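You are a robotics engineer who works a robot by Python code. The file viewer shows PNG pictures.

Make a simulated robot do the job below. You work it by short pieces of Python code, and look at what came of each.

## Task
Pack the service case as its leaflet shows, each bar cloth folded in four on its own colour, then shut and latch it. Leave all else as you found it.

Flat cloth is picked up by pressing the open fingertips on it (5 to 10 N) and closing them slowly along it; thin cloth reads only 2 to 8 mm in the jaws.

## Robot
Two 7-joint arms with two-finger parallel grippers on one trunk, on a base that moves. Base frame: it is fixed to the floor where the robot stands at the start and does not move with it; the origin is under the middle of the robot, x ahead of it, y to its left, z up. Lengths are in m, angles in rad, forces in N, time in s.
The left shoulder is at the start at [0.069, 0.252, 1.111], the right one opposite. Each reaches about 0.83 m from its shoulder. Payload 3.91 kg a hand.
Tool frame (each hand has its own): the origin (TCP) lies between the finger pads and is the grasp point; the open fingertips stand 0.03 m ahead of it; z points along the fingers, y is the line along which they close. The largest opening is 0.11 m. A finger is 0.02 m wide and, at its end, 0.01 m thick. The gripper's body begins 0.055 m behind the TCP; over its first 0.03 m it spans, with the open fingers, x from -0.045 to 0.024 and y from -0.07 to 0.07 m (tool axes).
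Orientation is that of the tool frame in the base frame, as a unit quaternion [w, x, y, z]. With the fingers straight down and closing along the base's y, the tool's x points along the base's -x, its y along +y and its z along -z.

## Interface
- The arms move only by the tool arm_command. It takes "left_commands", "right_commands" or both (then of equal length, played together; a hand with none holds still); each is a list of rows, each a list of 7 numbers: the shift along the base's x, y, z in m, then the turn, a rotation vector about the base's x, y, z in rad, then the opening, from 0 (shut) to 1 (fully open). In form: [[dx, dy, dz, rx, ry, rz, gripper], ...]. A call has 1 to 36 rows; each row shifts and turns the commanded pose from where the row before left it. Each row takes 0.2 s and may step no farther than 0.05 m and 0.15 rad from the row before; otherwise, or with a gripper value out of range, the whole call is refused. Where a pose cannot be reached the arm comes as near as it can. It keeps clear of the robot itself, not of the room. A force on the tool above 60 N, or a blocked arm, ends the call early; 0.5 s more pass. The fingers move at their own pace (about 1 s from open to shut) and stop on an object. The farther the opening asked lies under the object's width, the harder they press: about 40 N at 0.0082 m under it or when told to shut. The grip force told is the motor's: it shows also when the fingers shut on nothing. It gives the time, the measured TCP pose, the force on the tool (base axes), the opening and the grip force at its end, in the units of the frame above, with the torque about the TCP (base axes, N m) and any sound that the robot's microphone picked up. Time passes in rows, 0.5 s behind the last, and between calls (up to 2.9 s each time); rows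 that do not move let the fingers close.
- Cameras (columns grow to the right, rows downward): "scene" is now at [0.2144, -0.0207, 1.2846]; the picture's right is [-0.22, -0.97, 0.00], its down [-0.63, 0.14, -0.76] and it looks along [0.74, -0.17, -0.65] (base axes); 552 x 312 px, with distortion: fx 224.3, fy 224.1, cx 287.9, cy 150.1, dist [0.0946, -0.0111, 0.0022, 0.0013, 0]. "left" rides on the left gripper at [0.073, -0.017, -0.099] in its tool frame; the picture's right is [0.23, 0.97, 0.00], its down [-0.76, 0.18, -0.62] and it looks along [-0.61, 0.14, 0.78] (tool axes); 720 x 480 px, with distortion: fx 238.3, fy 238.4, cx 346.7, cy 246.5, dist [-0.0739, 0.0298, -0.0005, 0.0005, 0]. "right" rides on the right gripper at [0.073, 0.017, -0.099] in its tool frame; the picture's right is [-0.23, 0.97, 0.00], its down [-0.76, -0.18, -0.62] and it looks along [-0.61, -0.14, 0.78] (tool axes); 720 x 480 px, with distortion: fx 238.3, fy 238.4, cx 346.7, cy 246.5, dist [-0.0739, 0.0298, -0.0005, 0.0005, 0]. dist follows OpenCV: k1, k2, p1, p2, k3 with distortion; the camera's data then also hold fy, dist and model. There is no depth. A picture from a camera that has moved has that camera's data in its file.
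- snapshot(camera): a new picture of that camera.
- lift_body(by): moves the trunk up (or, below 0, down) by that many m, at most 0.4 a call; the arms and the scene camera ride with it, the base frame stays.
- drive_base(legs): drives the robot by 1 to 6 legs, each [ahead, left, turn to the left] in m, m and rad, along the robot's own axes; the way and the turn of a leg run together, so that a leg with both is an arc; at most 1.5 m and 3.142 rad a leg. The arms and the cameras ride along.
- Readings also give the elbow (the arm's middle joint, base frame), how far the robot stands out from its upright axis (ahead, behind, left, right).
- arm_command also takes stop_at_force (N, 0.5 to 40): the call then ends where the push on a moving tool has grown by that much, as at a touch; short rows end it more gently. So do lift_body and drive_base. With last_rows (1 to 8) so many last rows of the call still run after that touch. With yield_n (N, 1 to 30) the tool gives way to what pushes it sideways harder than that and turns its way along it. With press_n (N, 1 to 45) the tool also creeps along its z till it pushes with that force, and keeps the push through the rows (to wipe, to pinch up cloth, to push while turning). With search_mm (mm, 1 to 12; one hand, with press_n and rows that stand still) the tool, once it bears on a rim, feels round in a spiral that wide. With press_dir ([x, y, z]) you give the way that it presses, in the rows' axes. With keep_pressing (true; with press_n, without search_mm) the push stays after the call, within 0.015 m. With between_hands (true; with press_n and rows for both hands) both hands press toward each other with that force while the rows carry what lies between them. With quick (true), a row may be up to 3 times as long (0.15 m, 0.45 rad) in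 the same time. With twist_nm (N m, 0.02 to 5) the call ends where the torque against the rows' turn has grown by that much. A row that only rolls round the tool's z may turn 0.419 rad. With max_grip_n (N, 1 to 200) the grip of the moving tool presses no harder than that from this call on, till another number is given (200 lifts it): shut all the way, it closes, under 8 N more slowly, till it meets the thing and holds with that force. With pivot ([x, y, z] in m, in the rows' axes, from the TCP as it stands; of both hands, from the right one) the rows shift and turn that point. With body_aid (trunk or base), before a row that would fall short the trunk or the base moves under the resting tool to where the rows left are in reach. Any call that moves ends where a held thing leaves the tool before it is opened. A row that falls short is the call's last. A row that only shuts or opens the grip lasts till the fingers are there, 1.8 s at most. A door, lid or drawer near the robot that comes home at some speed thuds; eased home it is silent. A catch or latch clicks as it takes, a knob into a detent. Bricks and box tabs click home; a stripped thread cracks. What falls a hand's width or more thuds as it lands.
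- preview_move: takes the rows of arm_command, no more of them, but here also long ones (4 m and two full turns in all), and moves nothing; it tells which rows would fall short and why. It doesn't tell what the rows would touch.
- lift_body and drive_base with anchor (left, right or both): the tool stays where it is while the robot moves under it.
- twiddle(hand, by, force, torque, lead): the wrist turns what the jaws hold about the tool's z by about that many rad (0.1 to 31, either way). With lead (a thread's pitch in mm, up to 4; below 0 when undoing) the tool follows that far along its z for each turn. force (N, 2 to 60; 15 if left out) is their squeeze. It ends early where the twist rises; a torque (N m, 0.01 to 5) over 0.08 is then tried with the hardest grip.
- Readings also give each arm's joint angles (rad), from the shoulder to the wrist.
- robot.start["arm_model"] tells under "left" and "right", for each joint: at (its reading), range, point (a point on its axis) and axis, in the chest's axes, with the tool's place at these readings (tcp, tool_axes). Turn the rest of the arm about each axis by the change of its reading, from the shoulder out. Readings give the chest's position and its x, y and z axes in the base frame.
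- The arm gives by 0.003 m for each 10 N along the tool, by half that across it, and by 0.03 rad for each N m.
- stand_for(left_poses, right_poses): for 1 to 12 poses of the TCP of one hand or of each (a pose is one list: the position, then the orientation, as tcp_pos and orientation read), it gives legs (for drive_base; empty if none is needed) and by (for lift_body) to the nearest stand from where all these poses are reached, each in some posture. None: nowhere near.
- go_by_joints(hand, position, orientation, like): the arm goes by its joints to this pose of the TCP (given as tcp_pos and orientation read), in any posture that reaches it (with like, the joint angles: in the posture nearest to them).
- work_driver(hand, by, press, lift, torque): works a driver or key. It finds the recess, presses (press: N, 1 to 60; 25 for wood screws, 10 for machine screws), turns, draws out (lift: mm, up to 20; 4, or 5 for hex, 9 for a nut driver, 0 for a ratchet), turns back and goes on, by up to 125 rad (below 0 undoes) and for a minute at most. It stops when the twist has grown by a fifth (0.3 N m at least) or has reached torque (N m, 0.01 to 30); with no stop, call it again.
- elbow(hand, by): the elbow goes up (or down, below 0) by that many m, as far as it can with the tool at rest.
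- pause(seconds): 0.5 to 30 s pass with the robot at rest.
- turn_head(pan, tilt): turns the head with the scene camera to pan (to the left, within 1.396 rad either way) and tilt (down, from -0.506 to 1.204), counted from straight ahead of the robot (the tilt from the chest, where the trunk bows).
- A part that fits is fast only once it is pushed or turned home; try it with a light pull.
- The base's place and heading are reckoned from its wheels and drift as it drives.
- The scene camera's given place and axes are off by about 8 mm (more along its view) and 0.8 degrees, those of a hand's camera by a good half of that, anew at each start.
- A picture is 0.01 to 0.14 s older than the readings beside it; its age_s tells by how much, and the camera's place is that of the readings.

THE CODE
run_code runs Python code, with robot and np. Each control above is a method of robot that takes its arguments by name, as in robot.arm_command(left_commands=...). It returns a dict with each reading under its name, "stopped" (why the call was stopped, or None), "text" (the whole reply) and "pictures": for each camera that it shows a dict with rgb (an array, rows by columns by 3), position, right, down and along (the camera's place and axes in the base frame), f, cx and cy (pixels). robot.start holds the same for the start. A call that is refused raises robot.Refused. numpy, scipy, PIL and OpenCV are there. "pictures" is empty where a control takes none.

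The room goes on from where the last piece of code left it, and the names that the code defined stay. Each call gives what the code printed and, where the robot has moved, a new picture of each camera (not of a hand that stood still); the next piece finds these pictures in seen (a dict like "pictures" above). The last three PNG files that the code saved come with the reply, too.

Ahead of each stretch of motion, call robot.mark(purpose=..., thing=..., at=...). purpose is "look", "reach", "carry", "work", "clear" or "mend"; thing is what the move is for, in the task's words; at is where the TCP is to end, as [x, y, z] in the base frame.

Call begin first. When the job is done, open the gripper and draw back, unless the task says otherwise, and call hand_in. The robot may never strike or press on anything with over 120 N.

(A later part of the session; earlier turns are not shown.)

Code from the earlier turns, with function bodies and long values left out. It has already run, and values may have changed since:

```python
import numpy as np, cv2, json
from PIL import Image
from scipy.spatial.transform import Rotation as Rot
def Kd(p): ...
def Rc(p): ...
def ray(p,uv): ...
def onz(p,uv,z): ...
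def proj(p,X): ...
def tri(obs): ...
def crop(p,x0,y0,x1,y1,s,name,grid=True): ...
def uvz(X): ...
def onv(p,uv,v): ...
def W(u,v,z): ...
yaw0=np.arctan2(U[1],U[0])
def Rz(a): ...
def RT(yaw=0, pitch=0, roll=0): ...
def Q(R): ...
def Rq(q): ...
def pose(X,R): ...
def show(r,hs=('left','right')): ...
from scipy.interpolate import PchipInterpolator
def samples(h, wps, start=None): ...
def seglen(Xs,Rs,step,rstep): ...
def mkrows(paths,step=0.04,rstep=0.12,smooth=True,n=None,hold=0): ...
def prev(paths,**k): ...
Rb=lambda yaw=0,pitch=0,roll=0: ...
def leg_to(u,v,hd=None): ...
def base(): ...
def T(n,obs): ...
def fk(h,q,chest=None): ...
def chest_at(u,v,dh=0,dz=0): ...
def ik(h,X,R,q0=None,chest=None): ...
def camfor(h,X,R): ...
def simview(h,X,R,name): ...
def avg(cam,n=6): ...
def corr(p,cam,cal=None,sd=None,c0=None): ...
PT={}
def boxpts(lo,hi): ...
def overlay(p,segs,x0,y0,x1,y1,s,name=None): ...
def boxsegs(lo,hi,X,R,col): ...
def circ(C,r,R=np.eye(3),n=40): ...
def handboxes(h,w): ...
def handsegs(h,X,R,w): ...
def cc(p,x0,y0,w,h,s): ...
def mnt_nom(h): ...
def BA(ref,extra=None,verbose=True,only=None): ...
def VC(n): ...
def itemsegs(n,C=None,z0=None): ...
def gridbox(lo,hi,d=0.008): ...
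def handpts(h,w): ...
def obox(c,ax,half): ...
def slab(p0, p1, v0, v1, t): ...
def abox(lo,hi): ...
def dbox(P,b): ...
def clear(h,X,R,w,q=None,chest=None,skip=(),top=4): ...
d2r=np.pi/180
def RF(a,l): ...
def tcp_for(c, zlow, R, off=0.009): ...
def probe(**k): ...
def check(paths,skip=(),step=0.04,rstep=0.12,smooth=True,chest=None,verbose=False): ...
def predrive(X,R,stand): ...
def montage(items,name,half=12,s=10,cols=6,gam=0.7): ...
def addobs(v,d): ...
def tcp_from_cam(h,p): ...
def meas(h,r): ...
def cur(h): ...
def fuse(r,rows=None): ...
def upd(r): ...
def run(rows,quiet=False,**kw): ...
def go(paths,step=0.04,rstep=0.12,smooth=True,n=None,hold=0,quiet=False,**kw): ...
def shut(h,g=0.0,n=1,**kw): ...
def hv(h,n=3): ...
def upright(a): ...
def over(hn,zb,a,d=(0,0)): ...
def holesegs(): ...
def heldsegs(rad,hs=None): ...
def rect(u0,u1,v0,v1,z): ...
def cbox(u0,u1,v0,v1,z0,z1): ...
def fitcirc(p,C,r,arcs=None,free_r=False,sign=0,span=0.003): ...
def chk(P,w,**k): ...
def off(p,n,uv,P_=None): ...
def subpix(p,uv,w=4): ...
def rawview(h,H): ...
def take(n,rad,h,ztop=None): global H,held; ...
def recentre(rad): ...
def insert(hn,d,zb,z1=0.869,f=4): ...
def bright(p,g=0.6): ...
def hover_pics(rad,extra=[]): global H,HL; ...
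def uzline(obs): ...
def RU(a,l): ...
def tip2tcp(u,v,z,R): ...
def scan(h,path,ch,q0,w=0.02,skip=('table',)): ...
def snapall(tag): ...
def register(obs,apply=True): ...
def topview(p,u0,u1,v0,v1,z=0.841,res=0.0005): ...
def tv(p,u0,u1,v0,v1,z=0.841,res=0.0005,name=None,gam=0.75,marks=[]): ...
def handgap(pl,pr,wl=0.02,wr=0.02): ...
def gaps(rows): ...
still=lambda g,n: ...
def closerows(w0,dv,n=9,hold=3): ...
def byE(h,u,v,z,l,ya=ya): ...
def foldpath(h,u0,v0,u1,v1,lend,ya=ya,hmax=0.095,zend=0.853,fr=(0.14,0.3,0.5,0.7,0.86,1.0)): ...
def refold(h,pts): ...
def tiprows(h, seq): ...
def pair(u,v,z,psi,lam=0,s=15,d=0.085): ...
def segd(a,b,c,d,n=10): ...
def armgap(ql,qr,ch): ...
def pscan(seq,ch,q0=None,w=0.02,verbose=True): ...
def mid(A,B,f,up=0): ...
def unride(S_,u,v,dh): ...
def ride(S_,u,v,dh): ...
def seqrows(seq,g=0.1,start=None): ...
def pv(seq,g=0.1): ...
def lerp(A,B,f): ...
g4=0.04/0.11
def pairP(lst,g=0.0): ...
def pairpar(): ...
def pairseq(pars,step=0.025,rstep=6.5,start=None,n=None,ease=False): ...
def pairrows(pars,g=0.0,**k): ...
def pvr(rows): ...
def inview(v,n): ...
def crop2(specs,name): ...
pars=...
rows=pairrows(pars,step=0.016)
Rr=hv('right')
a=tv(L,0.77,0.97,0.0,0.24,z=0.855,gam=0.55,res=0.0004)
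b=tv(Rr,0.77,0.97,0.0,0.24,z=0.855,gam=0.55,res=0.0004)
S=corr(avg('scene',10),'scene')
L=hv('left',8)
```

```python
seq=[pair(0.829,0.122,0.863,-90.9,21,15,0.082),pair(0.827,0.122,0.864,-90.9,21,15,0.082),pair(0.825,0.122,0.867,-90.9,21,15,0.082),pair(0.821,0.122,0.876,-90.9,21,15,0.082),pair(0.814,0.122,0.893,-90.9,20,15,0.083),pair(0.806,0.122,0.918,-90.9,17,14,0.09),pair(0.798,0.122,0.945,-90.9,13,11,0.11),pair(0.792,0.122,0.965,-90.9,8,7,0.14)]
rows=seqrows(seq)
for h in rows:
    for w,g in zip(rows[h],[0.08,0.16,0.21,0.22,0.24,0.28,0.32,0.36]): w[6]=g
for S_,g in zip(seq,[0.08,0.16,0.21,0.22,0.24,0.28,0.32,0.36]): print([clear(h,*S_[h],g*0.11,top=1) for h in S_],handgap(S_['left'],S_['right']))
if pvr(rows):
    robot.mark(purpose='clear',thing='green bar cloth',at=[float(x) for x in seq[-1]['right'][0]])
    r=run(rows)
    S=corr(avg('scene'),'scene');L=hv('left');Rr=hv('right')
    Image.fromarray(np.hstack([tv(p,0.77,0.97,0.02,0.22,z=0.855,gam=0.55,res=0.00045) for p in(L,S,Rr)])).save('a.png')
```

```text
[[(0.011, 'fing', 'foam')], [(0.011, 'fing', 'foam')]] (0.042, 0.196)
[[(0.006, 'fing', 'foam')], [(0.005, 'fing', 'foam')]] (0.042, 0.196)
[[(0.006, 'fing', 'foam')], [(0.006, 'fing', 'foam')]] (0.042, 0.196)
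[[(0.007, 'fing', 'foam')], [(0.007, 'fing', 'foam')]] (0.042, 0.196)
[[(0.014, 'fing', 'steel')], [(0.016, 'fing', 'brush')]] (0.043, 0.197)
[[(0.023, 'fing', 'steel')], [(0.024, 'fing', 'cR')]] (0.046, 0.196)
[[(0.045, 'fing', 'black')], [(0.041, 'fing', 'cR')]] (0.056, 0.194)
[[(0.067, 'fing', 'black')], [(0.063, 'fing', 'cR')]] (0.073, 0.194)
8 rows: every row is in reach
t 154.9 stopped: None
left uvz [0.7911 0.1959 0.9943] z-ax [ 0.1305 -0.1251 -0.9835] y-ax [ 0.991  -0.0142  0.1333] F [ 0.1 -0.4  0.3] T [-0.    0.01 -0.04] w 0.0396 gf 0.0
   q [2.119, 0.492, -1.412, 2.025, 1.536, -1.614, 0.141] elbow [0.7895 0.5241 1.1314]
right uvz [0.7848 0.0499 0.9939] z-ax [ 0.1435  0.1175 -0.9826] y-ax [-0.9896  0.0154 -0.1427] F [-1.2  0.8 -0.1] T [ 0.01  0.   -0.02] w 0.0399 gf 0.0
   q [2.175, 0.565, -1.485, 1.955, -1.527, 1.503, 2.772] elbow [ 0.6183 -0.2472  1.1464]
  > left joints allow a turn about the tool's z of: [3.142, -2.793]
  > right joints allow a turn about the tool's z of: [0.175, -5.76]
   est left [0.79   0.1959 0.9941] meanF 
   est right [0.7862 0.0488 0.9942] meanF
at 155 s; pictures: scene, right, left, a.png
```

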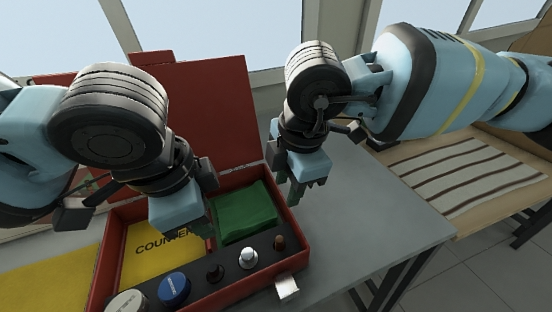

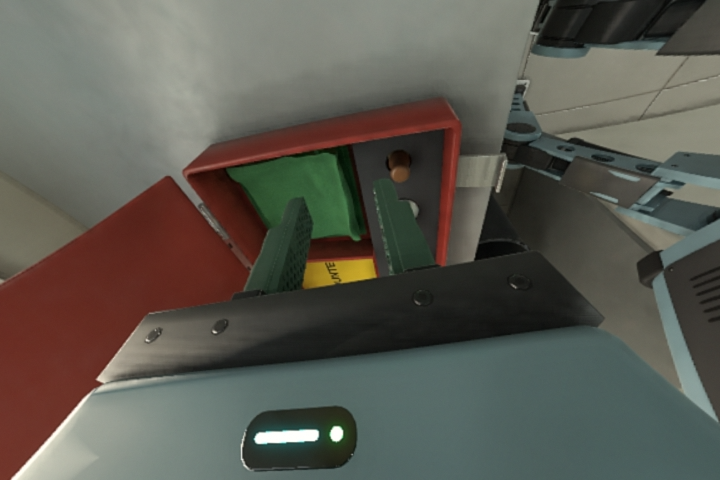

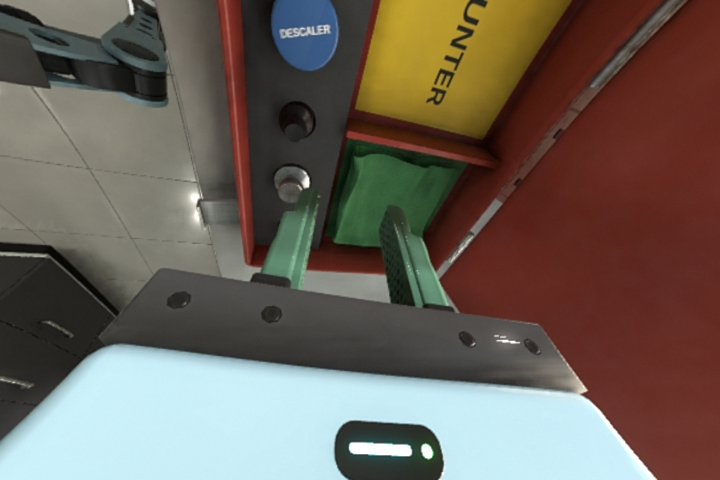

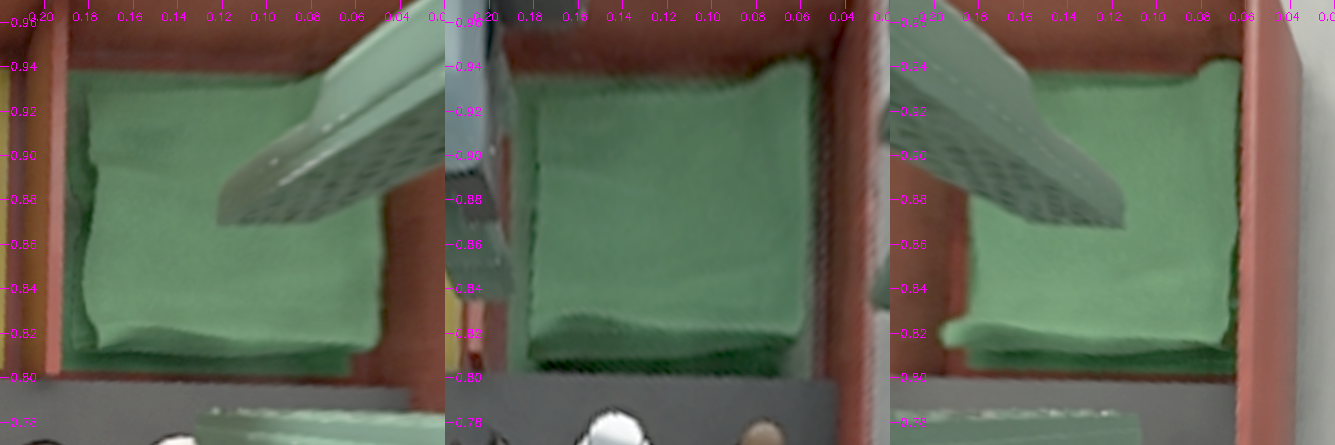

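```python
L=hv('left',8);Rr=hv('right',8)
crop2([(bright(L,0.5),320,125,480,260,4.2),(bright(Rr,0.55),215,135,385,255,4.2)],'a.png')
for n in['yNR','yFR','yFL']: print(n,uvz(PT[n]))
yu,yv,yh=0.36,0.255,0.35
RY=RU(-92,0)
pin={'left':(tip2tcp(0.817,0.633,0.847,RY),RY),'right':(tip2tcp(0.811,0.428,0.847,RY),RY)}
postY={'left':(tip2tcp(0.745,0.58,0.965,RY),RY),'right':(tip2tcp(0.765,0.385,0.965,RY),RY)}
preY=unride(postY,yu,yv,yh);print({h:uvz(preY[h][0]) for h in preY})
Xr0=cur('right')[0];Xr1=preY['right'][0];a1=-92+np.degrees(base()[1]-yh);print(a1)
P={'left':[(preY['left'][0]*0.8+0.2*cur('left')[0],RU(-105,2),g4),(preY['left'][0],RU(-115,0),g4),(*preY['left'],g4)],
   'right':[(Xr0*0.7+Xr1*0.3+W(0,-0.02,0),RU(145,2),g4),(Xr0*0.3+Xr1*0.7+W(0,-0.01,0),RU(-165,0),g4),(*preY['right'],g4)]}
rows=mkrows(P,rstep=0.14);print(gaps(rows));pvr(rows);check(P)
```

```text
yNR [0.685  0.4092 0.8401]
yFR [0.9361 0.4013 0.8403]
yFL [0.942  0.6505 0.8402]
{'left': array([0.8437, 0.2952, 0.995 ]), 'right': array([0.7578, 0.119 , 0.995 ])}
-123.86404248129467
[(0.082, 0.206), (0.093, 0.217), (0.104, 0.226), (0.111, 0.234), (0.115, 0.239), (0.119, 0.241), (0.123, 0.242), (0.126, 0.243), (0.129, 0.243), (0.127, 0.24), (0.122, 0.236), (0.117, 0.231), (0.114, 0.225), (0.112, 0.22), (0.101, 0.215), (0.085, 0.21), (0.07, 0.205), (0.06, 0.201), (0.054, 0.196)]
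19 rows: every row is in reach
left 22 rows; ik err 0.0 q [ 2.11  0.7  -1.4   1.9   1.66 -1.75 -0.74] [(0.067, 'fing', 'black', 0), (0.07, 'fing', 'blue', 1), (0.08, 'fing', 'white', 7), (0.081, 'fing', 'cL', 18)]
right 22 rows; ik err 0.0 q [ 2.14  0.3  -1.43  1.85 -1.46  1.71  0.38] [(0.063, 'fing', 'cR', 0), (0.069, 'fing', 'cF', 21), (0.07, 'fing', 'brush', 0), (0.072, 'fing', 'steel', 21)]
at 155 s; pictures: scene, a.png
```

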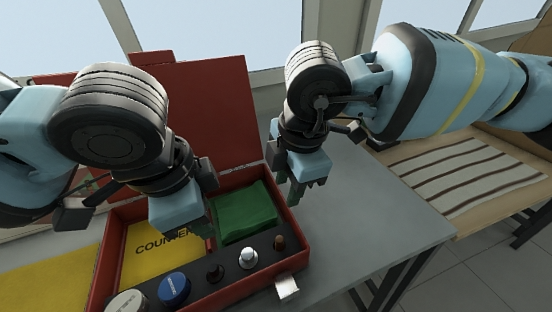

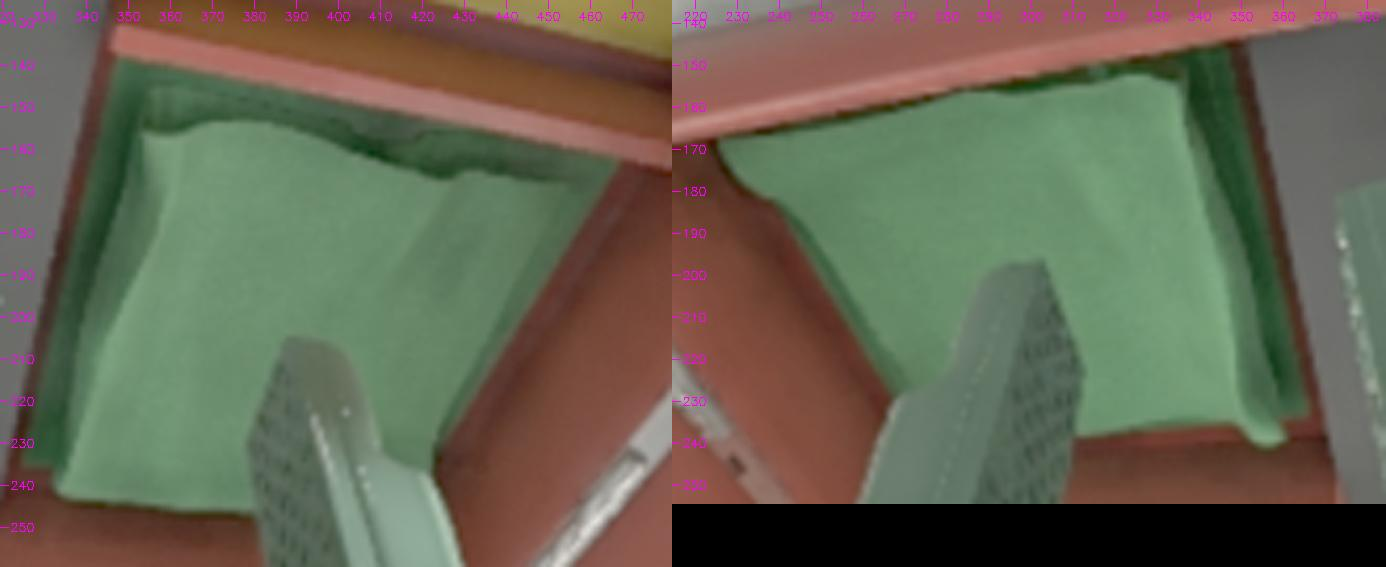

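```python
def wide(u,v,z,lam=0,d=0.205,psi=-92):
    e=W(np.cos(psi*d2r),np.sin(psi*d2r),0);R=Rot.from_rotvec(e*lam*d2r).as_matrix()@RU(psi,0)
    return {h:(W(u,v,z)+sg*d/2*e-0.03*R[:,2],R) for h,sg in(('left',-1),('right',1))}
seqY=[postY,wide(0.814,0.53,0.845),wide(0.835,0.53,0.97,35),wide(0.77,0.53,0.93,38),wide(0.715,0.53,0.857,38),wide(0.70,0.53,0.90,25)]
m=mid(seqY[-1],pair(0.755,0.53,0.88,-2),0.5);m['left']=(m['left'][0]+W(-0.03,0.02,0),m['left'][1]);m['right']=(m['right'][0]+W(0.04,-0.01,0),m['right'][1])
seqY+=[m,pair(0.755,0.53,0.88,-2),pair(0.755,0.53,0.845,-2),pair(0.755,0.53,0.98,-2),pair(0.75,0.51,1.04,-35,15),pair(0.75,0.50,1.045,-63,30)]
q1,_=pscan([{h:P[h][i][:2] for h in P} for i in range(3)],None,verbose=False)
for yu,yv,yh in[(0.36,0.255,0.35)]:
    q2,_=pscan(seqY,chest_at(yu,yv,yh),q0=q1)
    print(pv([{h:P[h][i][:2] for h in P} for i in range(3)]+[unride(s,yu,yv,yh) for s in seqY[1:]]))
```

```text
l [0.745 0.58  0.995] [ 2.11  0.71 -1.38  1.91  1.66 -1.76 -0.74] 0.0 0.0 [(0.21, 'fing', 'cL')]
  r [0.765 0.385 0.995] [ 2.14  0.29 -1.42  1.85 -1.46  1.72  0.38] 0.0 0.0 [(0.068, 'fing', 'cL')]
     gap (0.054, 0.196) [np.float64(0.196), np.float64(0.196), np.float64(0.196), np.float64(0.196)]
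  l [0.818 0.632 0.875] [ 1.94  0.64 -1.51  1.57  1.46 -1.55 -1.03] 0.0 0.0 [(0.157, 'body', 'leaf')]
  r [0.81  0.428 0.875] [ 1.98  0.2  -1.58  1.6  -1.67  1.54  0.21] 0.0 0.0 [(0.04, 'body', 'cL')]
     gap (0.065, 0.205) [np.float64(0.205), np.float64(0.205), np.float64(0.205), np.float64(0.205)]
  l [0.821 0.633 0.995] [ 1.98  0.9  -1.33  2.01  1.18 -1.28 -0.83] 0.0 0.0 [(0.206, 'fing', 'leaf')]
  r [0.814 0.428 0.995] [ 2.27  0.11 -1.64  1.83 -1.93  1.78  0.49] 0.0 0.0 [(0.078, 'fing', 'cL')]
     gap (0.065, 0.205) [np.float64(0.205), np.float64(0.205), np.float64(0.205), np.float64(0.205)]
  l [0.755 0.633 0.954] [ 1.87  1.09 -1.36  2.28  1.03 -1.19 -0.71] 0.0 0.0 [(0.236, 'body', 'cL')]
  r [0.748 0.428 0.954] [ 2.21 -0.01 -1.7   1.95 -1.97  1.86  0.73] 0.0 0.0 [(0.052, 'fing', 'cL')]
     gap (0.065, 0.205) [np.float64(0.205), np.float64(0.205), np.float64(0.205), np.float64(0.205)]
  l [0.7   0.633 0.881] [ 1.69  1.23 -1.46  2.41  0.76 -1.07 -0.61] 0.0 0.0 [(0.224, 'body', 'cL')]
  r [0.693 0.428 0.881] [ 2.08 -0.14 -1.82  1.97 -2.06  1.87  0.92] 0.0 0.0 [(0.046, 'fing', 'cL')]
     gap (0.065, 0.205) [np.float64(0.205), np.float64(0.205), np.float64(0.205), np.float64(0.205)]
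  l [0.691 0.633 0.927] [ 1.87  1.16 -1.38  2.37  1.19 -1.33 -0.73] 0.0 0.0 [(0.238, 'body', 'cL')]
  r [0.684 0.428 0.927] [ 2.09 -0.05 -1.62  1.99 -1.87  1.85  0.82] 0.0 0.0 [(0.047, 'fing', 'cL')]
     gap (0.065, 0.205) [np.float64(0.205), np.float64(0.205), np.float64(0.205), np.float64(0.205)]
  l [0.668 0.602 0.918] [ 1.82  1.07 -1.34  2.44  1.19 -1.49  0.18] 0.0 0.0 [(0.201, 'body', 'cL')]
  r [0.784 0.468 0.918] [ 1.99 -0.02 -1.48  1.43 -1.71  1.81  1.05] 0.0 0.0 [(0.072, 'fing', 'cL')]
     gap (0.071, 0.195) [np.float64(0.195), np.float64(0.195), np.float64(0.19), np.float64(0.185)]
  l [0.705 0.532 0.909] [ 1.77  0.76 -1.3   2.3   1.21 -1.64  1.08] 0.0 0.0 [(0.12, 'body', 'cF')]
  r [0.805 0.528 0.909] [ 1.92 -0.15 -1.34  0.97 -1.58  1.71  1.51] 0.0 0.0 [(0.104, 'upper', 'black')]
     gap (0.045, 0.199) [np.float64(0.195), np.float64(0.192), np.float64(0.188), np.float64(0.163)]
  l [0.705 0.532 0.874] [ 1.7   0.76 -1.35  2.28  1.11 -1.58  1.07] 0.0 0.0 [(0.104, 'body', 'cF')]
  r [0.805 0.528 0.874] [ 1.86 -0.15 -1.37  0.95 -1.61  1.66  1.48] 0.0 0.0 [(0.086, 'upper', 'black')]
     gap (0.045, 0.199) [np.float64(0.195), np.float64(0.192), np.float64(0.188), np.float64(0.163)]
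  l [0.705 0.532 1.009] [ 1.97  0.72 -1.16  2.26  1.48 -1.77  1.1 ] 0.0 0.0 [(0.162, 'fing', 'cL')]
  r [0.805 0.528 1.009] [ 2.08 -0.18 -1.25  0.93 -1.5   1.84  1.54] 0.0 0.0 [(0.147, 'fore', 'lid')]
     gap (0.045, 0.199) [np.float64(0.195), np.float64(0.192), np.float64(0.187), np.float64(0.163)]
  l [0.705 0.533 1.068] [ 2.11  0.69 -1.11  2.26  1.53 -1.85  0.52] 0.0 0.0 [(0.199, 'fing', 'cL')]
  r [0.787 0.475 1.068] [ 2.02  0.15 -1.08  1.62 -1.63  1.68  2.37] 0.0 0.0 [(0.111, 'upper', 'lid')]
     gap (0.045, 0.199) [np.float64(0.199), np.float64(0.192), np.float64(0.192), np.float64(0.163)]
  l [0.714 0.538 1.07 ] [ 2.07  0.8  -1.1   2.37  1.36 -1.67 -0.01] 0.0 0.0 [(0.205, 'fing', 'cL')]
  r [0.76  0.449 1.07 ] [ 1.92  0.16 -1.04  2.02 -2.05  1.83  3.  ] 0.0 0.0 [(0.104, 'upper', 'lid')]
     gap (0.045, 0.199) [np.float64(0.199), np.float64(0.192), np.float64(0.192), np.float64(0.163)]
every row is in reach
at 155 s; pictures: scene
```

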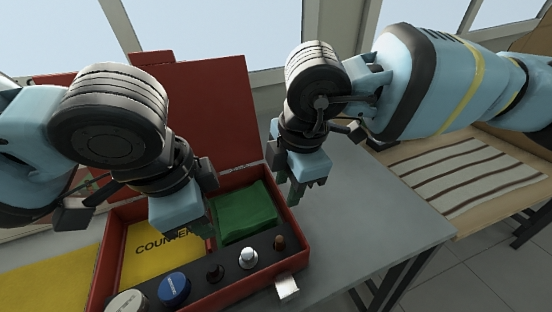

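```python
yu,yv,yh=0.36,0.255,0.39
postY={'left':(tip2tcp(0.735,0.592,0.965,RY),RY),'right':(tip2tcp(0.76,0.39,0.965,RY),RY)}
preY=unride(postY,yu,yv,yh);print({h:uvz(preY[h][0]) for h in preY})
Xr0=cur('right')[0];Xr1=preY['right'][0]
P={'left':[(preY['left'][0]*0.6+0.4*cur('left')[0],RU(-103,3),g4),(preY['left'][0]*0.9+0.1*cur('left')[0],RU(-115,0),g4),(*preY['left'],g4)],
   'right':[(Xr0*0.75+Xr1*0.25,RU(138,3),g4),(Xr0*0.38+Xr1*0.62,RU(-174,0),g4),(*preY['right'],g4)]}
rows=mkrows(P,rstep=0.14);print(gaps(rows))
if pvr(rows) and min(g[0] for g in gaps(rows))>0.04:
    robot.mark(purpose='reach',thing='yellow bar cloth',at=[float(x) for x in pin['right'][0]])
    r=run(rows)
    if not r['stopped']:
        r=upd(robot.drive_base(legs=[leg_to(yu,yv,yaw0+yh)]));show(r);print(base())
```

```text
{'left': array([0.8447, 0.2907, 0.995 ]), 'right': array([0.752 , 0.1095, 0.995 ])}
[(0.077, 0.2), (0.081, 0.206), (0.086, 0.209), (0.089, 0.211), (0.088, 0.212), (0.088, 0.21), (0.089, 0.21), (0.092, 0.21), (0.096, 0.211), (0.097, 0.211), (0.096, 0.21), (0.096, 0.209), (0.097, 0.208), (0.1, 0.208), (0.095, 0.208), (0.083, 0.208), (0.072, 0.207), (0.065, 0.206), (0.061, 0.204)]
19 rows: every row is in reach
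t 159.2 stopped: None
left uvz [0.8425 0.2889 0.995 ] z-ax [ 0.004 -0.002 -1.   ] y-ax [ 0.8082 -0.5889  0.0044] F [ 1.  -0.4  0.1] T [-0.02  0.    0.02] w 0.0396 gf 0.0
   q [2.103, 0.686, -1.405, 1.899, 1.656, -1.737, -0.773] elbow [0.7731 0.5859 1.1307]
right uvz [0.7529 0.108  0.9934] z-ax [ 0.0032  0.0024 -1.    ] y-ax [ 0.8097 -0.5869  0.0012] F [-0.2  0.7  1. ] T [-0.    0.04  0.  ] w 0.0399 gf 0.1
   q [2.128, 0.337, -1.428, 1.895, -1.468, 1.705, 0.421] elbow [ 0.6591 -0.1814  1.1402]
  > left joints allow a turn about the tool's z of: [2.094, -3.84]
  > right joints allow a turn about the tool's z of: [2.618, -3.316]
   est left [0.8441 0.2899 0.9949] meanF 
   est right [0.7524 0.1089 0.9944] meanF 
t 161.5 stopped: None
left uvz [0.7414 0.5855 0.9942] z-ax [ 0.0044 -0.0008 -1.    ] y-ax [ 0.9989 -0.0472  0.0044] F [-0.2  0.3  0. ] T [-0.02  0.03  0.02] w 0.0396 gf 0.0
   q [2.103, 0.684, -1.405, 1.899, 1.656, -1.737, -0.771] elbow [0.5168 0.7933 1.1299]
right uvz [0.7624 0.3861 0.9944] z-ax [ 0.0024  0.0032 -1.    ] y-ax [ 0.9989 -0.0472  0.0022] F [ 0.5 -0.3  0.7] T [ 0.   -0.04 -0.05] w 0.0399 gf 0.0
   q [2.128, 0.337, -1.428, 1.895, -1.466, 1.705, 0.424] elbow [0.8458 0.0893 1.1398]
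(array([0.3607, 0.2532]), np.float64(0.37686754570606423))
at 162 s; pictures: scene, right, left
```

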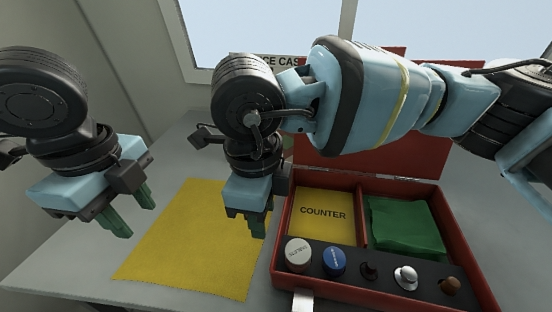

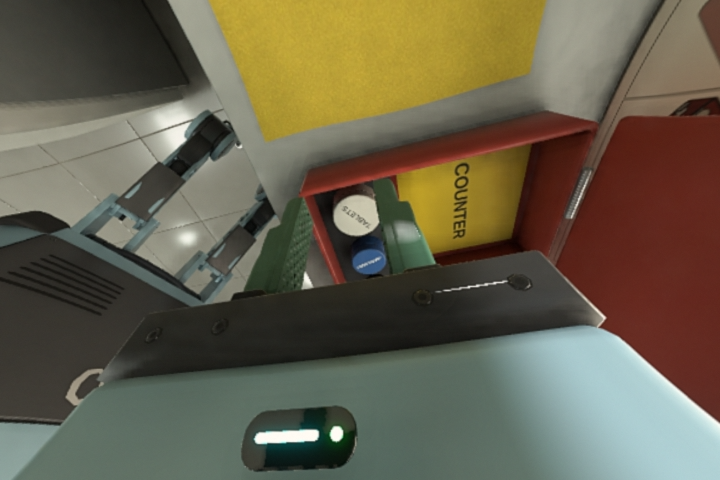

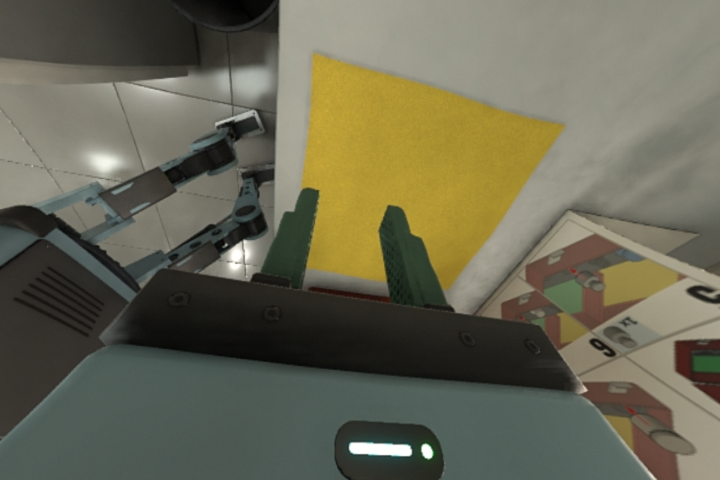

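```python
snapall('y1')
PT['yNL']=W(0.692,0.658,0.8403)
items=[(v,n) for v in('Sy1','Ly1','Ry1') for n in['yNR','yFR','yFL','yNL']]+[('Sy1','ybBL'),('Sy1','foamBR'),('Ry1','lidBL'),('Sy1','lidBR'),('Ly1','leafBL'),('Sy1','lidTR')]
items=[it for it in items if inview(*it)]
montage(items,'a.png',half=10,s=9,cols=6)
```

```text
at 162 s; pictures: a.png
```

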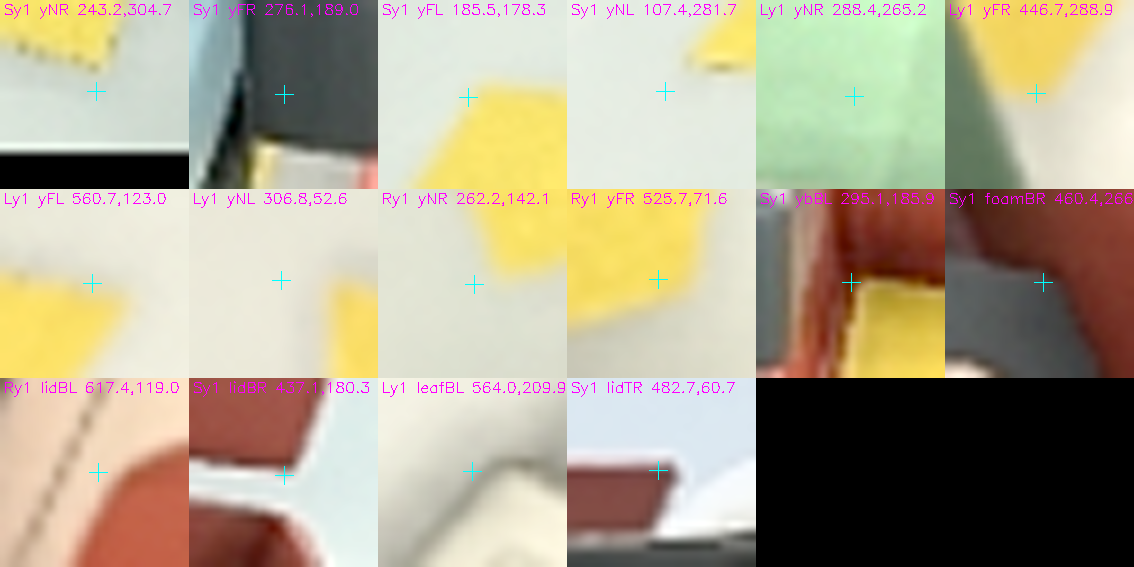

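```python
obs=[('Sy1','yNR',(244.2,302.2)),('Sy1','yFL',(186.8,176.8)),('Ly1','yFR',(447.3,290.5)),('Ly1','yFL',(565.6,124.7)),('Ry1','yNR',(265.3,141.6)),('Ry1','yFR',(529.5,73.2)),('Sy1','ybBL',(296.2,184.3)),('Sy1','foamBR',(460.9,265.3)),('Sy1','lidBR',(438.3,179.9)),('Sy1','lidTR',(485.2,59.9))]
register(obs)
S=VC('Sy1');L=VC('Ly1');Rr=VC('Ry1')
Y={'NL':onz(L,(311.9,52.8),0.841),'FL':onz(L,(565.6,124.7),0.841),'FR':(onz(L,(447.3,290.5),0.841)+onz(Rr,(529.5,73.2),0.841))/2,'NR':onz(Rr,(265.3,141.6),0.841)}
for k in Y: print(k,uvz(Y[k]),uvz(PT['y'+k]))
print(uvz(onz(L,(447.3,290.5),0.841)),uvz(onz(S,(109.2,279.2),0.841)),uvz(onz(S,(244.2,302.2),0.841)),uvz(onz(S,(186.8,176.8),0.841)))
ml=uvz((Y['NL']+Y['FL'])/2);mr=uvz((Y['NR']+Y['FR'])/2);print(ml,mr,np.degrees(np.arctan2(*(mr-ml)[1::-1])))
PT['yNL']=Y['NL']
```

```text
drift [ 1.5462 -1.0358  0.    ] -0.006766711567485025 res [-0.2 -0.1  0.4  0.1  0.9 -0.5 -1.7  1.5  0.3 -0.3  0.2 -0.3 -0.1  0.8 -0.1  1.  -0.3  0.2 -1.1  0.6]
NL [0.6963 0.6586 0.841 ] [0.6973 0.6577 0.8403]
FL [0.9471 0.65   0.841 ] [0.9472 0.6484 0.8402]
FR [0.9387 0.399  0.841 ] [0.9397 0.3994 0.8403]
NR [0.6885 0.4089 0.841 ] [0.6886 0.409  0.8401]
[0.9382 0.3986 0.841 ] [0.6957 0.6575 0.841 ] [0.6882 0.4085 0.841 ] [0.9468 0.6492 0.841 ]
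[0.8217 0.6543 0.841 ] [0.8136 0.404  0.841 ] -91.85093701386094
at 162 s; pictures: none, as the robot has not moved
```

```python
cu,cv_=0.8177,0.529;psiY=-91.85;dY=0.208
A=wide(cu-0.008,cv_-0.003,0.885,0,dY,psiY);B=wide(cu,cv_,0.857,0,dY,psiY);C=wide(cu,cv_,0.847,0,dY,psiY)
P={h:[(*A[h],g4),(*B[h],g4),(*C[h],g4)] for h in A}
rows=mkrows(P,step=0.03);check(P)
if pvr(rows):
    robot.mark(purpose='reach',thing='yellow bar cloth',at=[float(x) for x in C['right'][0]])
    r=run(rows)
    err={h:C[h][0]-cur(h)[0] for h in C};print({h:uvz(e) for h,e in err.items()})
    if not r['stopped'] and max(np.linalg.norm(e) for e in err.values())<0.005:
        r=run({h:[[err[h][0],err[h][1],-0.002,0,0,0,g4]]+still(g4,4) for h in C},press_n=7,press_dir=[0,0,-1])
```

```text
left 4 rows; ik err 0.0 q [ 1.93  0.58 -1.52  1.52  1.46 -1.54 -1.04] [(0.007, 'fing', 'table', 3), (0.092, 'body', 'table', 3)]
right 4 rows; ik err 0.0 q [ 1.96  0.26 -1.58  1.64 -1.68  1.54  0.22] [(0.007, 'fing', 'table', 3), (0.039, 'fing', 'cL', 1), (0.041, 'body', 'cL', 3), (0.058, 'fing', 'cF', 1)]
6 rows: every row is in reach
t 163.1 stopped: None
left uvz [0.8206 0.6321 0.8784] z-ax [-0.0024 -0.0032 -1.    ] y-ax [ 0.9995 -0.03   -0.0023] F [ 0.1  0.3 -0.2] T [-0.01 -0.   -0.05] w 0.0396 gf 0.1
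   q [1.93, 0.579, -1.506, 1.517, 1.459, -1.553, -1.044] elbow [0.5451 0.7714 1.0793]
right uvz [0.8125 0.4238 0.8772] z-ax [-0.0028 -0.0004 -1.    ] y-ax [ 0.9995 -0.03   -0.0028] F [-0.  -0.2  0. ] T [-0.02  0.02 -0.01] w 0.0399 gf 0.1
   q [1.951, 0.255, -1.569, 1.632, -1.682, 1.55, 0.216] elbow [0.8394 0.1177 1.0776]
  > left joints allow a turn about the tool's z of: [1.92, -4.014]
  > right joints allow a turn about the tool's z of: [2.793, -3.142]
   est left [0.8207 0.6326 0.8776] meanF 
   est right [0.8136 0.4247 0.8772] meanF 
{'left': array([ 0.0003,  0.0003, -0.0006]), 'right': array([ 0.0007,  0.0003, -0.0002])}
t 164.3 stopped: None
left uvz [0.8194 0.632  0.8721] z-ax [ 0.0028  0.0004 -1.    ] y-ax [ 0.9995 -0.03    0.0028] F [-0.7  0.2  6.9] T [ 0.1   0.04 -0.02] w 0.0396 gf 0.0
   q [1.916, 0.578, -1.508, 1.513, 1.445, -1.541, -1.045] elbow [0.5452 0.7692 1.0728]
right uvz [0.8141 0.4246 0.8707] z-ax [-0.0016  0.0012 -1.    ] y-ax [ 0.9995 -0.03   -0.0016] F [ 1.4 -0.7  6.8] T [-0.07 -0.01  0.03] w 0.0398 gf 0.1
   q [1.941, 0.253, -1.576, 1.625, -1.695, 1.539, 0.211] elbow [0.8415 0.1181 1.0749]
  > left joints allow a turn about the tool's z of: [1.92, -4.014]
  > right joints allow a turn about the tool's z of: [2.793, -3.142]
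   est left [0.8197 0.632  0.8713] meanF [-0.   0.1  4.4]
   est right [0.814  0.4243 0.8709] meanF [ 0.4 -0.6  5.7]
at 164 s; pictures: scene, right, left
```

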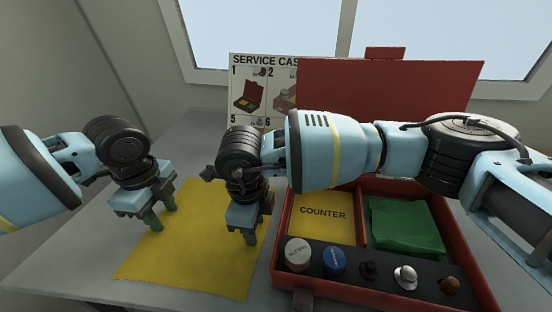

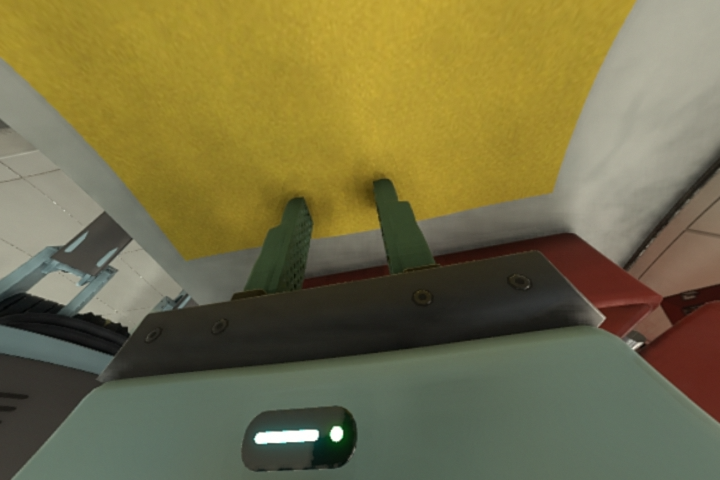

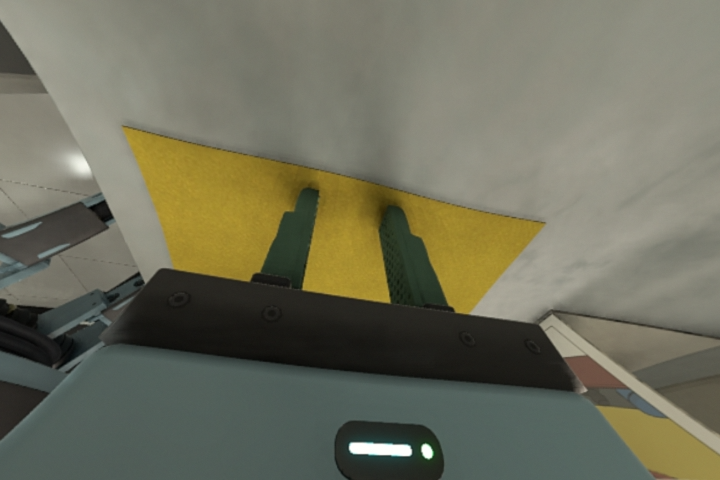

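```python
robot.mark(purpose='work',thing='yellow bar cloth',at=[float(x) for x in cur('right')[0]])
cr=[[0,0,0,0,0,0,g4*(1-(i+1)/9)] for i in range(9)]+still(0,3)
r=run({'left':cr,'right':cr},press_n=7,press_dir=[0,0,-1])
L=hv('left');Rr=hv('right')
crop2([(bright(L,0.7),280,150,430,260,4),(bright(Rr,0.7),260,130,410,260,4)],'a.png')
```

```text
t 173.3 stopped: None
left uvz [0.8193 0.6315 0.8722] z-ax [-0.0016  0.0012 -1.    ] y-ax [ 0.9995 -0.03   -0.0016] F [0.1 0.  6.9] T [-0.    0.03  0.  ] w 0.006 gf 20.7
   q [1.913, 0.576, -1.504, 1.513, 1.442, -1.548, -1.044] elbow [0.5445 0.77   1.0738]
right uvz [0.8121 0.4258 0.8721] z-ax [ 0.004  0.002 -1.   ] y-ax [ 0.9995 -0.0327  0.0039] F [0.1 0.3 9. ] T [-0.02  0.02  0.  ] w 0.0018 gf 40.4
   q [1.939, 0.251, -1.574, 1.628, -1.7, 1.539, 0.218] elbow [0.8383 0.1186 1.0752]
  > left joints allow a turn about the tool's z of: [1.92, -4.014]
  > right joints allow a turn about the tool's z of: [2.793, -3.142]
   est left [0.8197 0.6317 0.8716] meanF [-0.5  0.3  7. ]
   est right [0.8128 0.4254 0.8718] meanF [0.3 0.2 6.9]
at 173 s; pictures: scene, right, left, a.png
```

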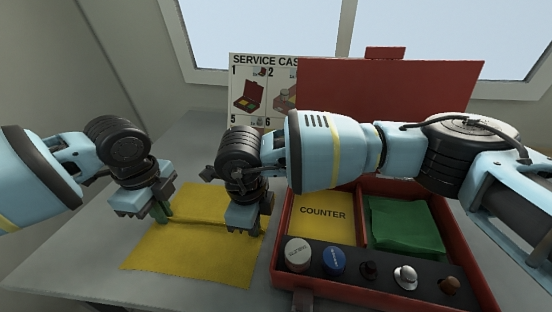

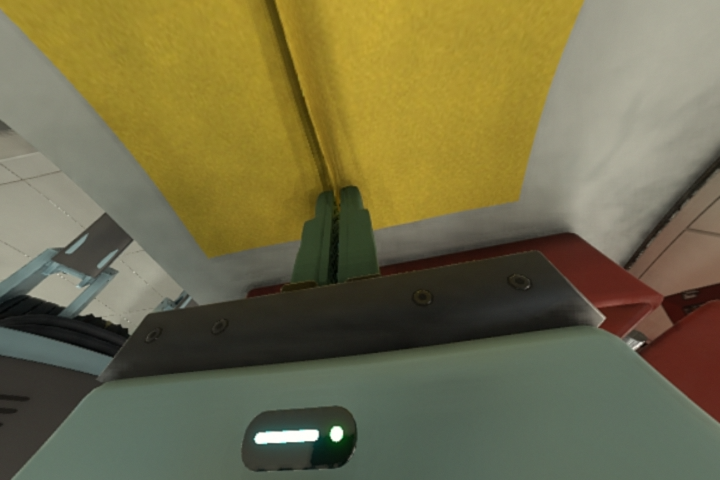

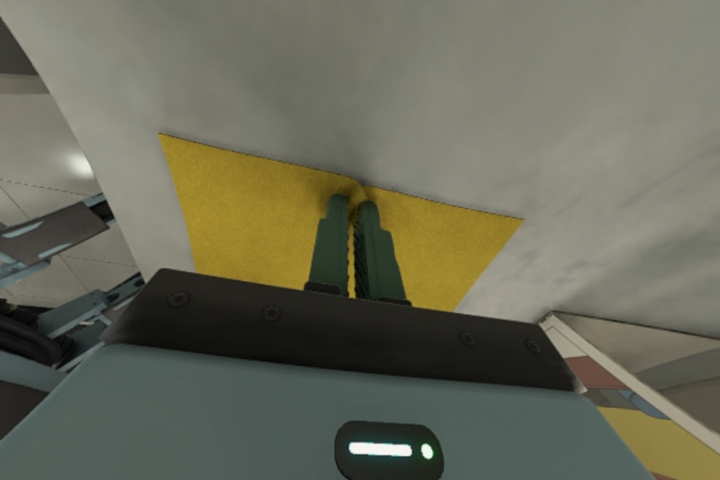

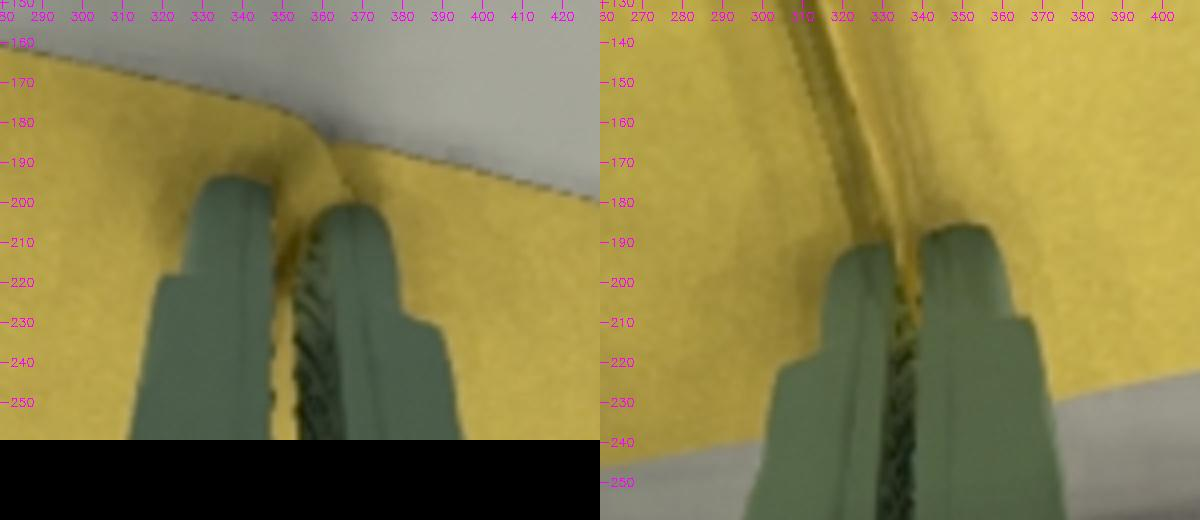

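```python
def widepar():
    (Xl,Rl),(Xr,Rr_)=cur('left'),cur('right');a=uvz(Xl+0.03*Rl[:,2]);b=uvz(Xr+0.03*Rr_[:,2]);c=(a+b)/2;e=b-a
    psi=np.degrees(np.arctan2(e[1],e[0]));zm=uvz(Rl[:,2]+Rr_[:,2]);n=np.array([-np.sin(psi*d2r),np.cos(psi*d2r),0])
    return [*c,np.degrees(np.arctan2(zm@n,-zm[2])),np.linalg.norm(e),psi]
def widerows(pars,g=0.0,step=0.02,rstep=6.5,ease=False):
    A=np.array([widepar()]+[list(p) for p in pars],float);D=np.diff(A,axis=0)
    l=np.maximum(np.linalg.norm(D[:,:3],axis=1)/step,np.linalg.norm(D[:,[3,5]],axis=1)/rstep);s=np.r_[0,np.cumsum(np.maximum(l,1e-3))]
    t=np.linspace(0,s[-1],int(np.ceil(s[-1]))+1)
    if ease: t=np.r_[0,t[1]*0.4,t[1:]]
    return seqrows([wide(*y) for y in PchipInterpolator(s,A)(t[1:])],g)
p0=widepar();print(np.round(p0,4));dY=p0[4]
pars=[(0.817,0.5285,0.875,2,dY,-91.85),(0.824,0.5285,0.93,18,dY,-91.85),(0.836,0.5285,0.963,32,dY,-91.85)]
rows=widerows(pars,ease=True)
if pvr(rows):
    robot.mark(purpose='work',thing='yellow bar cloth',at=[float(x) for x in wide(*pars[-1])['right'][0]])
    r=run(rows);print(np.round(widepar(),4))
```

```text
[  0.8163   0.5286   0.8417   0.0845   0.2064 -91.8872]
8 rows: every row is in reach
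t 175.5 stopped: None
left uvz [0.823  0.6331 0.9856] z-ax [ 0.5274 -0.0257 -0.8492] y-ax [ 0.8487 -0.0311  0.528 ] F [-1.1 -1.4  0.6] T [-0.04  0.04 -0.01] w 0.0022 gf 40.5
   q [1.977, 0.827, -1.358, 1.937, 1.213, -1.293, -0.862] elbow [0.4758 0.8156 1.098 ]
right uvz [0.8178 0.4259 0.9845] z-ax [ 0.5221 -0.0221 -0.8526] y-ax [ 0.8522 -0.0258  0.5226] F [-0.1  0.7 -0.5] T [-0.03  0.05  0.02] w 0.0021 gf 40.0
   q [2.255, 0.168, -1.662, 1.848, -1.892, 1.735, 0.487] elbow [0.8306 0.1436 1.1758]
  > left joints allow a turn about the tool's z of: [2.094, -4.363]
  > right joints allow a turn about the tool's z of: [2.618, -3.491]
   est left [0.8235 0.6328 0.987 ] meanF 
   est right [0.8182 0.426  0.9843] meanF 
[  0.8366   0.5288   0.9602  31.8397   0.2069 -91.4854]
at 176 s; pictures: scene, right, left
```

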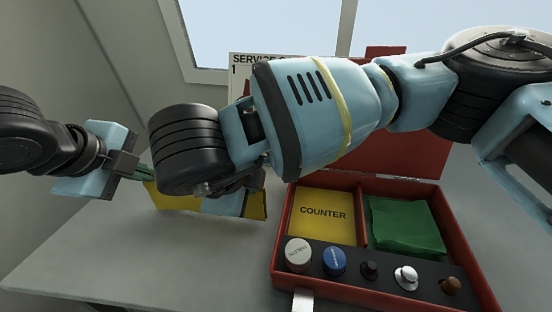

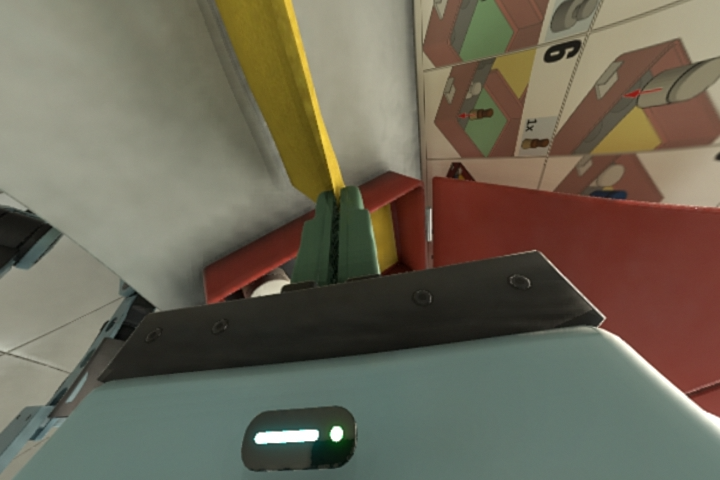

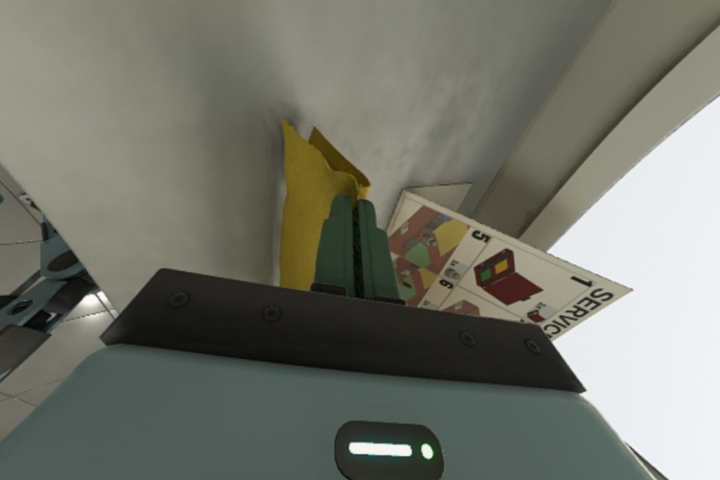

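```python
S=corr(avg('scene'),'scene');L=hv('left');Rr=hv('right')
crop2([(bright(L,0.7),260,105,390,215,4),(bright(S,0.6),135,170,275,235,5)],'a.png')
for obs in[[(S,(157.5,209)),(L,(281.5,119.5))],[(S,(265,221)),(Rr,(291,185))]]:
    X,e=tri(obs);print(uvz(X),e)
print([uvz(onz(L,(315,126),z)).round(3) for z in(0.85,0.86,0.87)])
```

```text
[0.8333 0.6536 0.8536] [0.1, 0.2]
[0.8341 0.4064 0.8511] [0.2, 0.3]
[array([0.866, 0.649, 0.85 ]), array([0.861, 0.651, 0.86 ]), array([0.856, 0.654, 0.87 ])]
at 177 s; pictures: a.png
```

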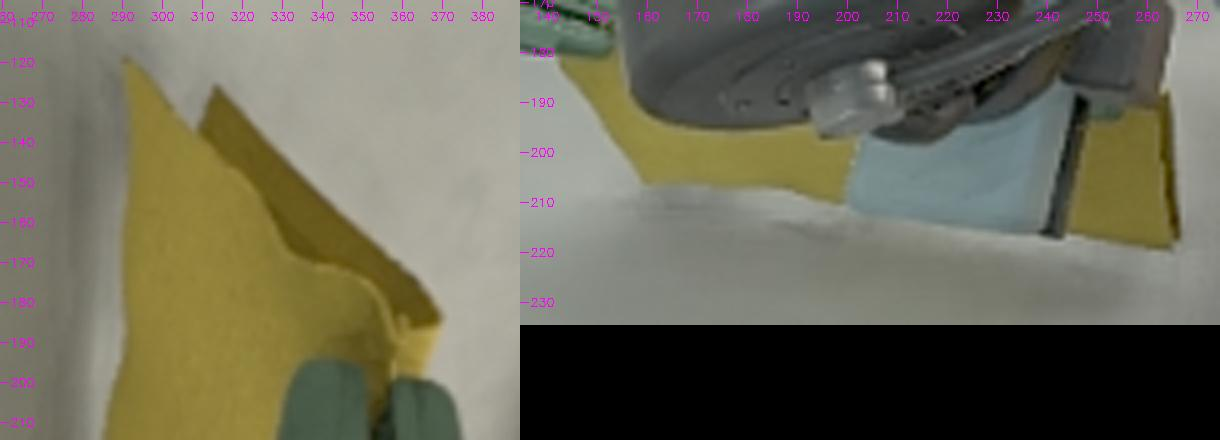

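```python
vv_=0.527;ps=-91.0;dY=0.2062
pars=[(0.826,vv_,0.949,34,dY,ps),(0.80,vv_,0.943,36,dY,ps),(0.775,vv_,0.928,38,dY,ps),(0.75,vv_,0.895,39,dY,ps),(0.732,vv_,0.869,40,dY,ps),(0.718,vv_,0.859,40,dY,ps),(0.708,vv_,0.857,40,dY,ps)]
rows=widerows(pars,step=0.017)
pscan([wide(*p) for p in pars[-3::2]],None,w=0.004)
if pvr(rows):
    robot.mark(purpose='work',thing='yellow bar cloth',at=[float(x) for x in wide(*pars[-1])['right'][0]])
    r=run(rows);print(np.round(widepar(),4))
    S=corr(avg('scene'),'scene');L=hv('left');Rr=hv('right')
    Image.fromarray(np.vstack([tv(p,0.66,0.87,0.36,0.70,z=0.843,res=0.0006) for p in(L,Rr)])).save('a.png')
```

```text
l [0.715 0.63  0.892] [ 1.69  1.14 -1.44  2.37  0.74 -1.09 -0.59] 0.0 0.0 [(0.222, 'body', 'cL')]
  r [0.711 0.424 0.892] [ 2.11 -0.08 -1.84  2.01 -2.08  1.87  0.91] 0.0 0.0 [(0.043, 'fing', 'cL')]
     gap (0.066, 0.206) [np.float64(0.206), np.float64(0.206), np.float64(0.206), np.float64(0.206)]
  l [0.691 0.63  0.88 ] [ 1.64  1.2  -1.46  2.43  0.67 -1.06 -0.56] 0.0 0.0 [(0.224, 'body', 'cL')]
  r [0.687 0.424 0.88 ] [ 2.07 -0.13 -1.86  2.01 -2.08  1.9   0.97] 0.0 0.0 [(0.043, 'fing', 'cL')]
     gap (0.066, 0.206) [np.float64(0.206), np.float64(0.206), np.float64(0.206), np.float64(0.206)]
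11 rows: every row is in reach
t 179.4 stopped: None
left uvz [0.6909 0.6305 0.8785] z-ax [ 0.6432 -0.01   -0.7656] y-ax [ 0.7655 -0.0129  0.6433] F [ 0.7 -1.   0.6] T [-0.05  0.02  0.01] w 0.0019 gf 39.7
   q [1.632, 1.199, -1.461, 2.426, 0.663, -1.063, -0.559] elbow [0.3451 0.846  1.0565]
right uvz [0.6839 0.4239 0.8801] z-ax [ 0.6427 -0.0142 -0.766 ] y-ax [ 0.7659 -0.0113  0.6428] F [-0.1  1.2 -0.4] T [0.03 0.02 0.  ] w 0.0021 gf 40.1
   q [2.196, -0.18, -1.93, 2.012, -1.977, 1.775, 1.04] elbow [0.7816 0.2475 1.1486]
  > left joints allow a turn about the tool's z of: [2.618, -5.061]
  > right joints allow a turn about the tool's z of: [2.094, -0.698]
   est left [0.6907 0.6304 0.8786] meanF 
   est right [0.686  0.4241 0.88  ] meanF 
[  0.7076   0.5269   0.8563  39.995    0.2064 -91.305 ]
at 179 s; pictures: scene, right, left, a.png
```

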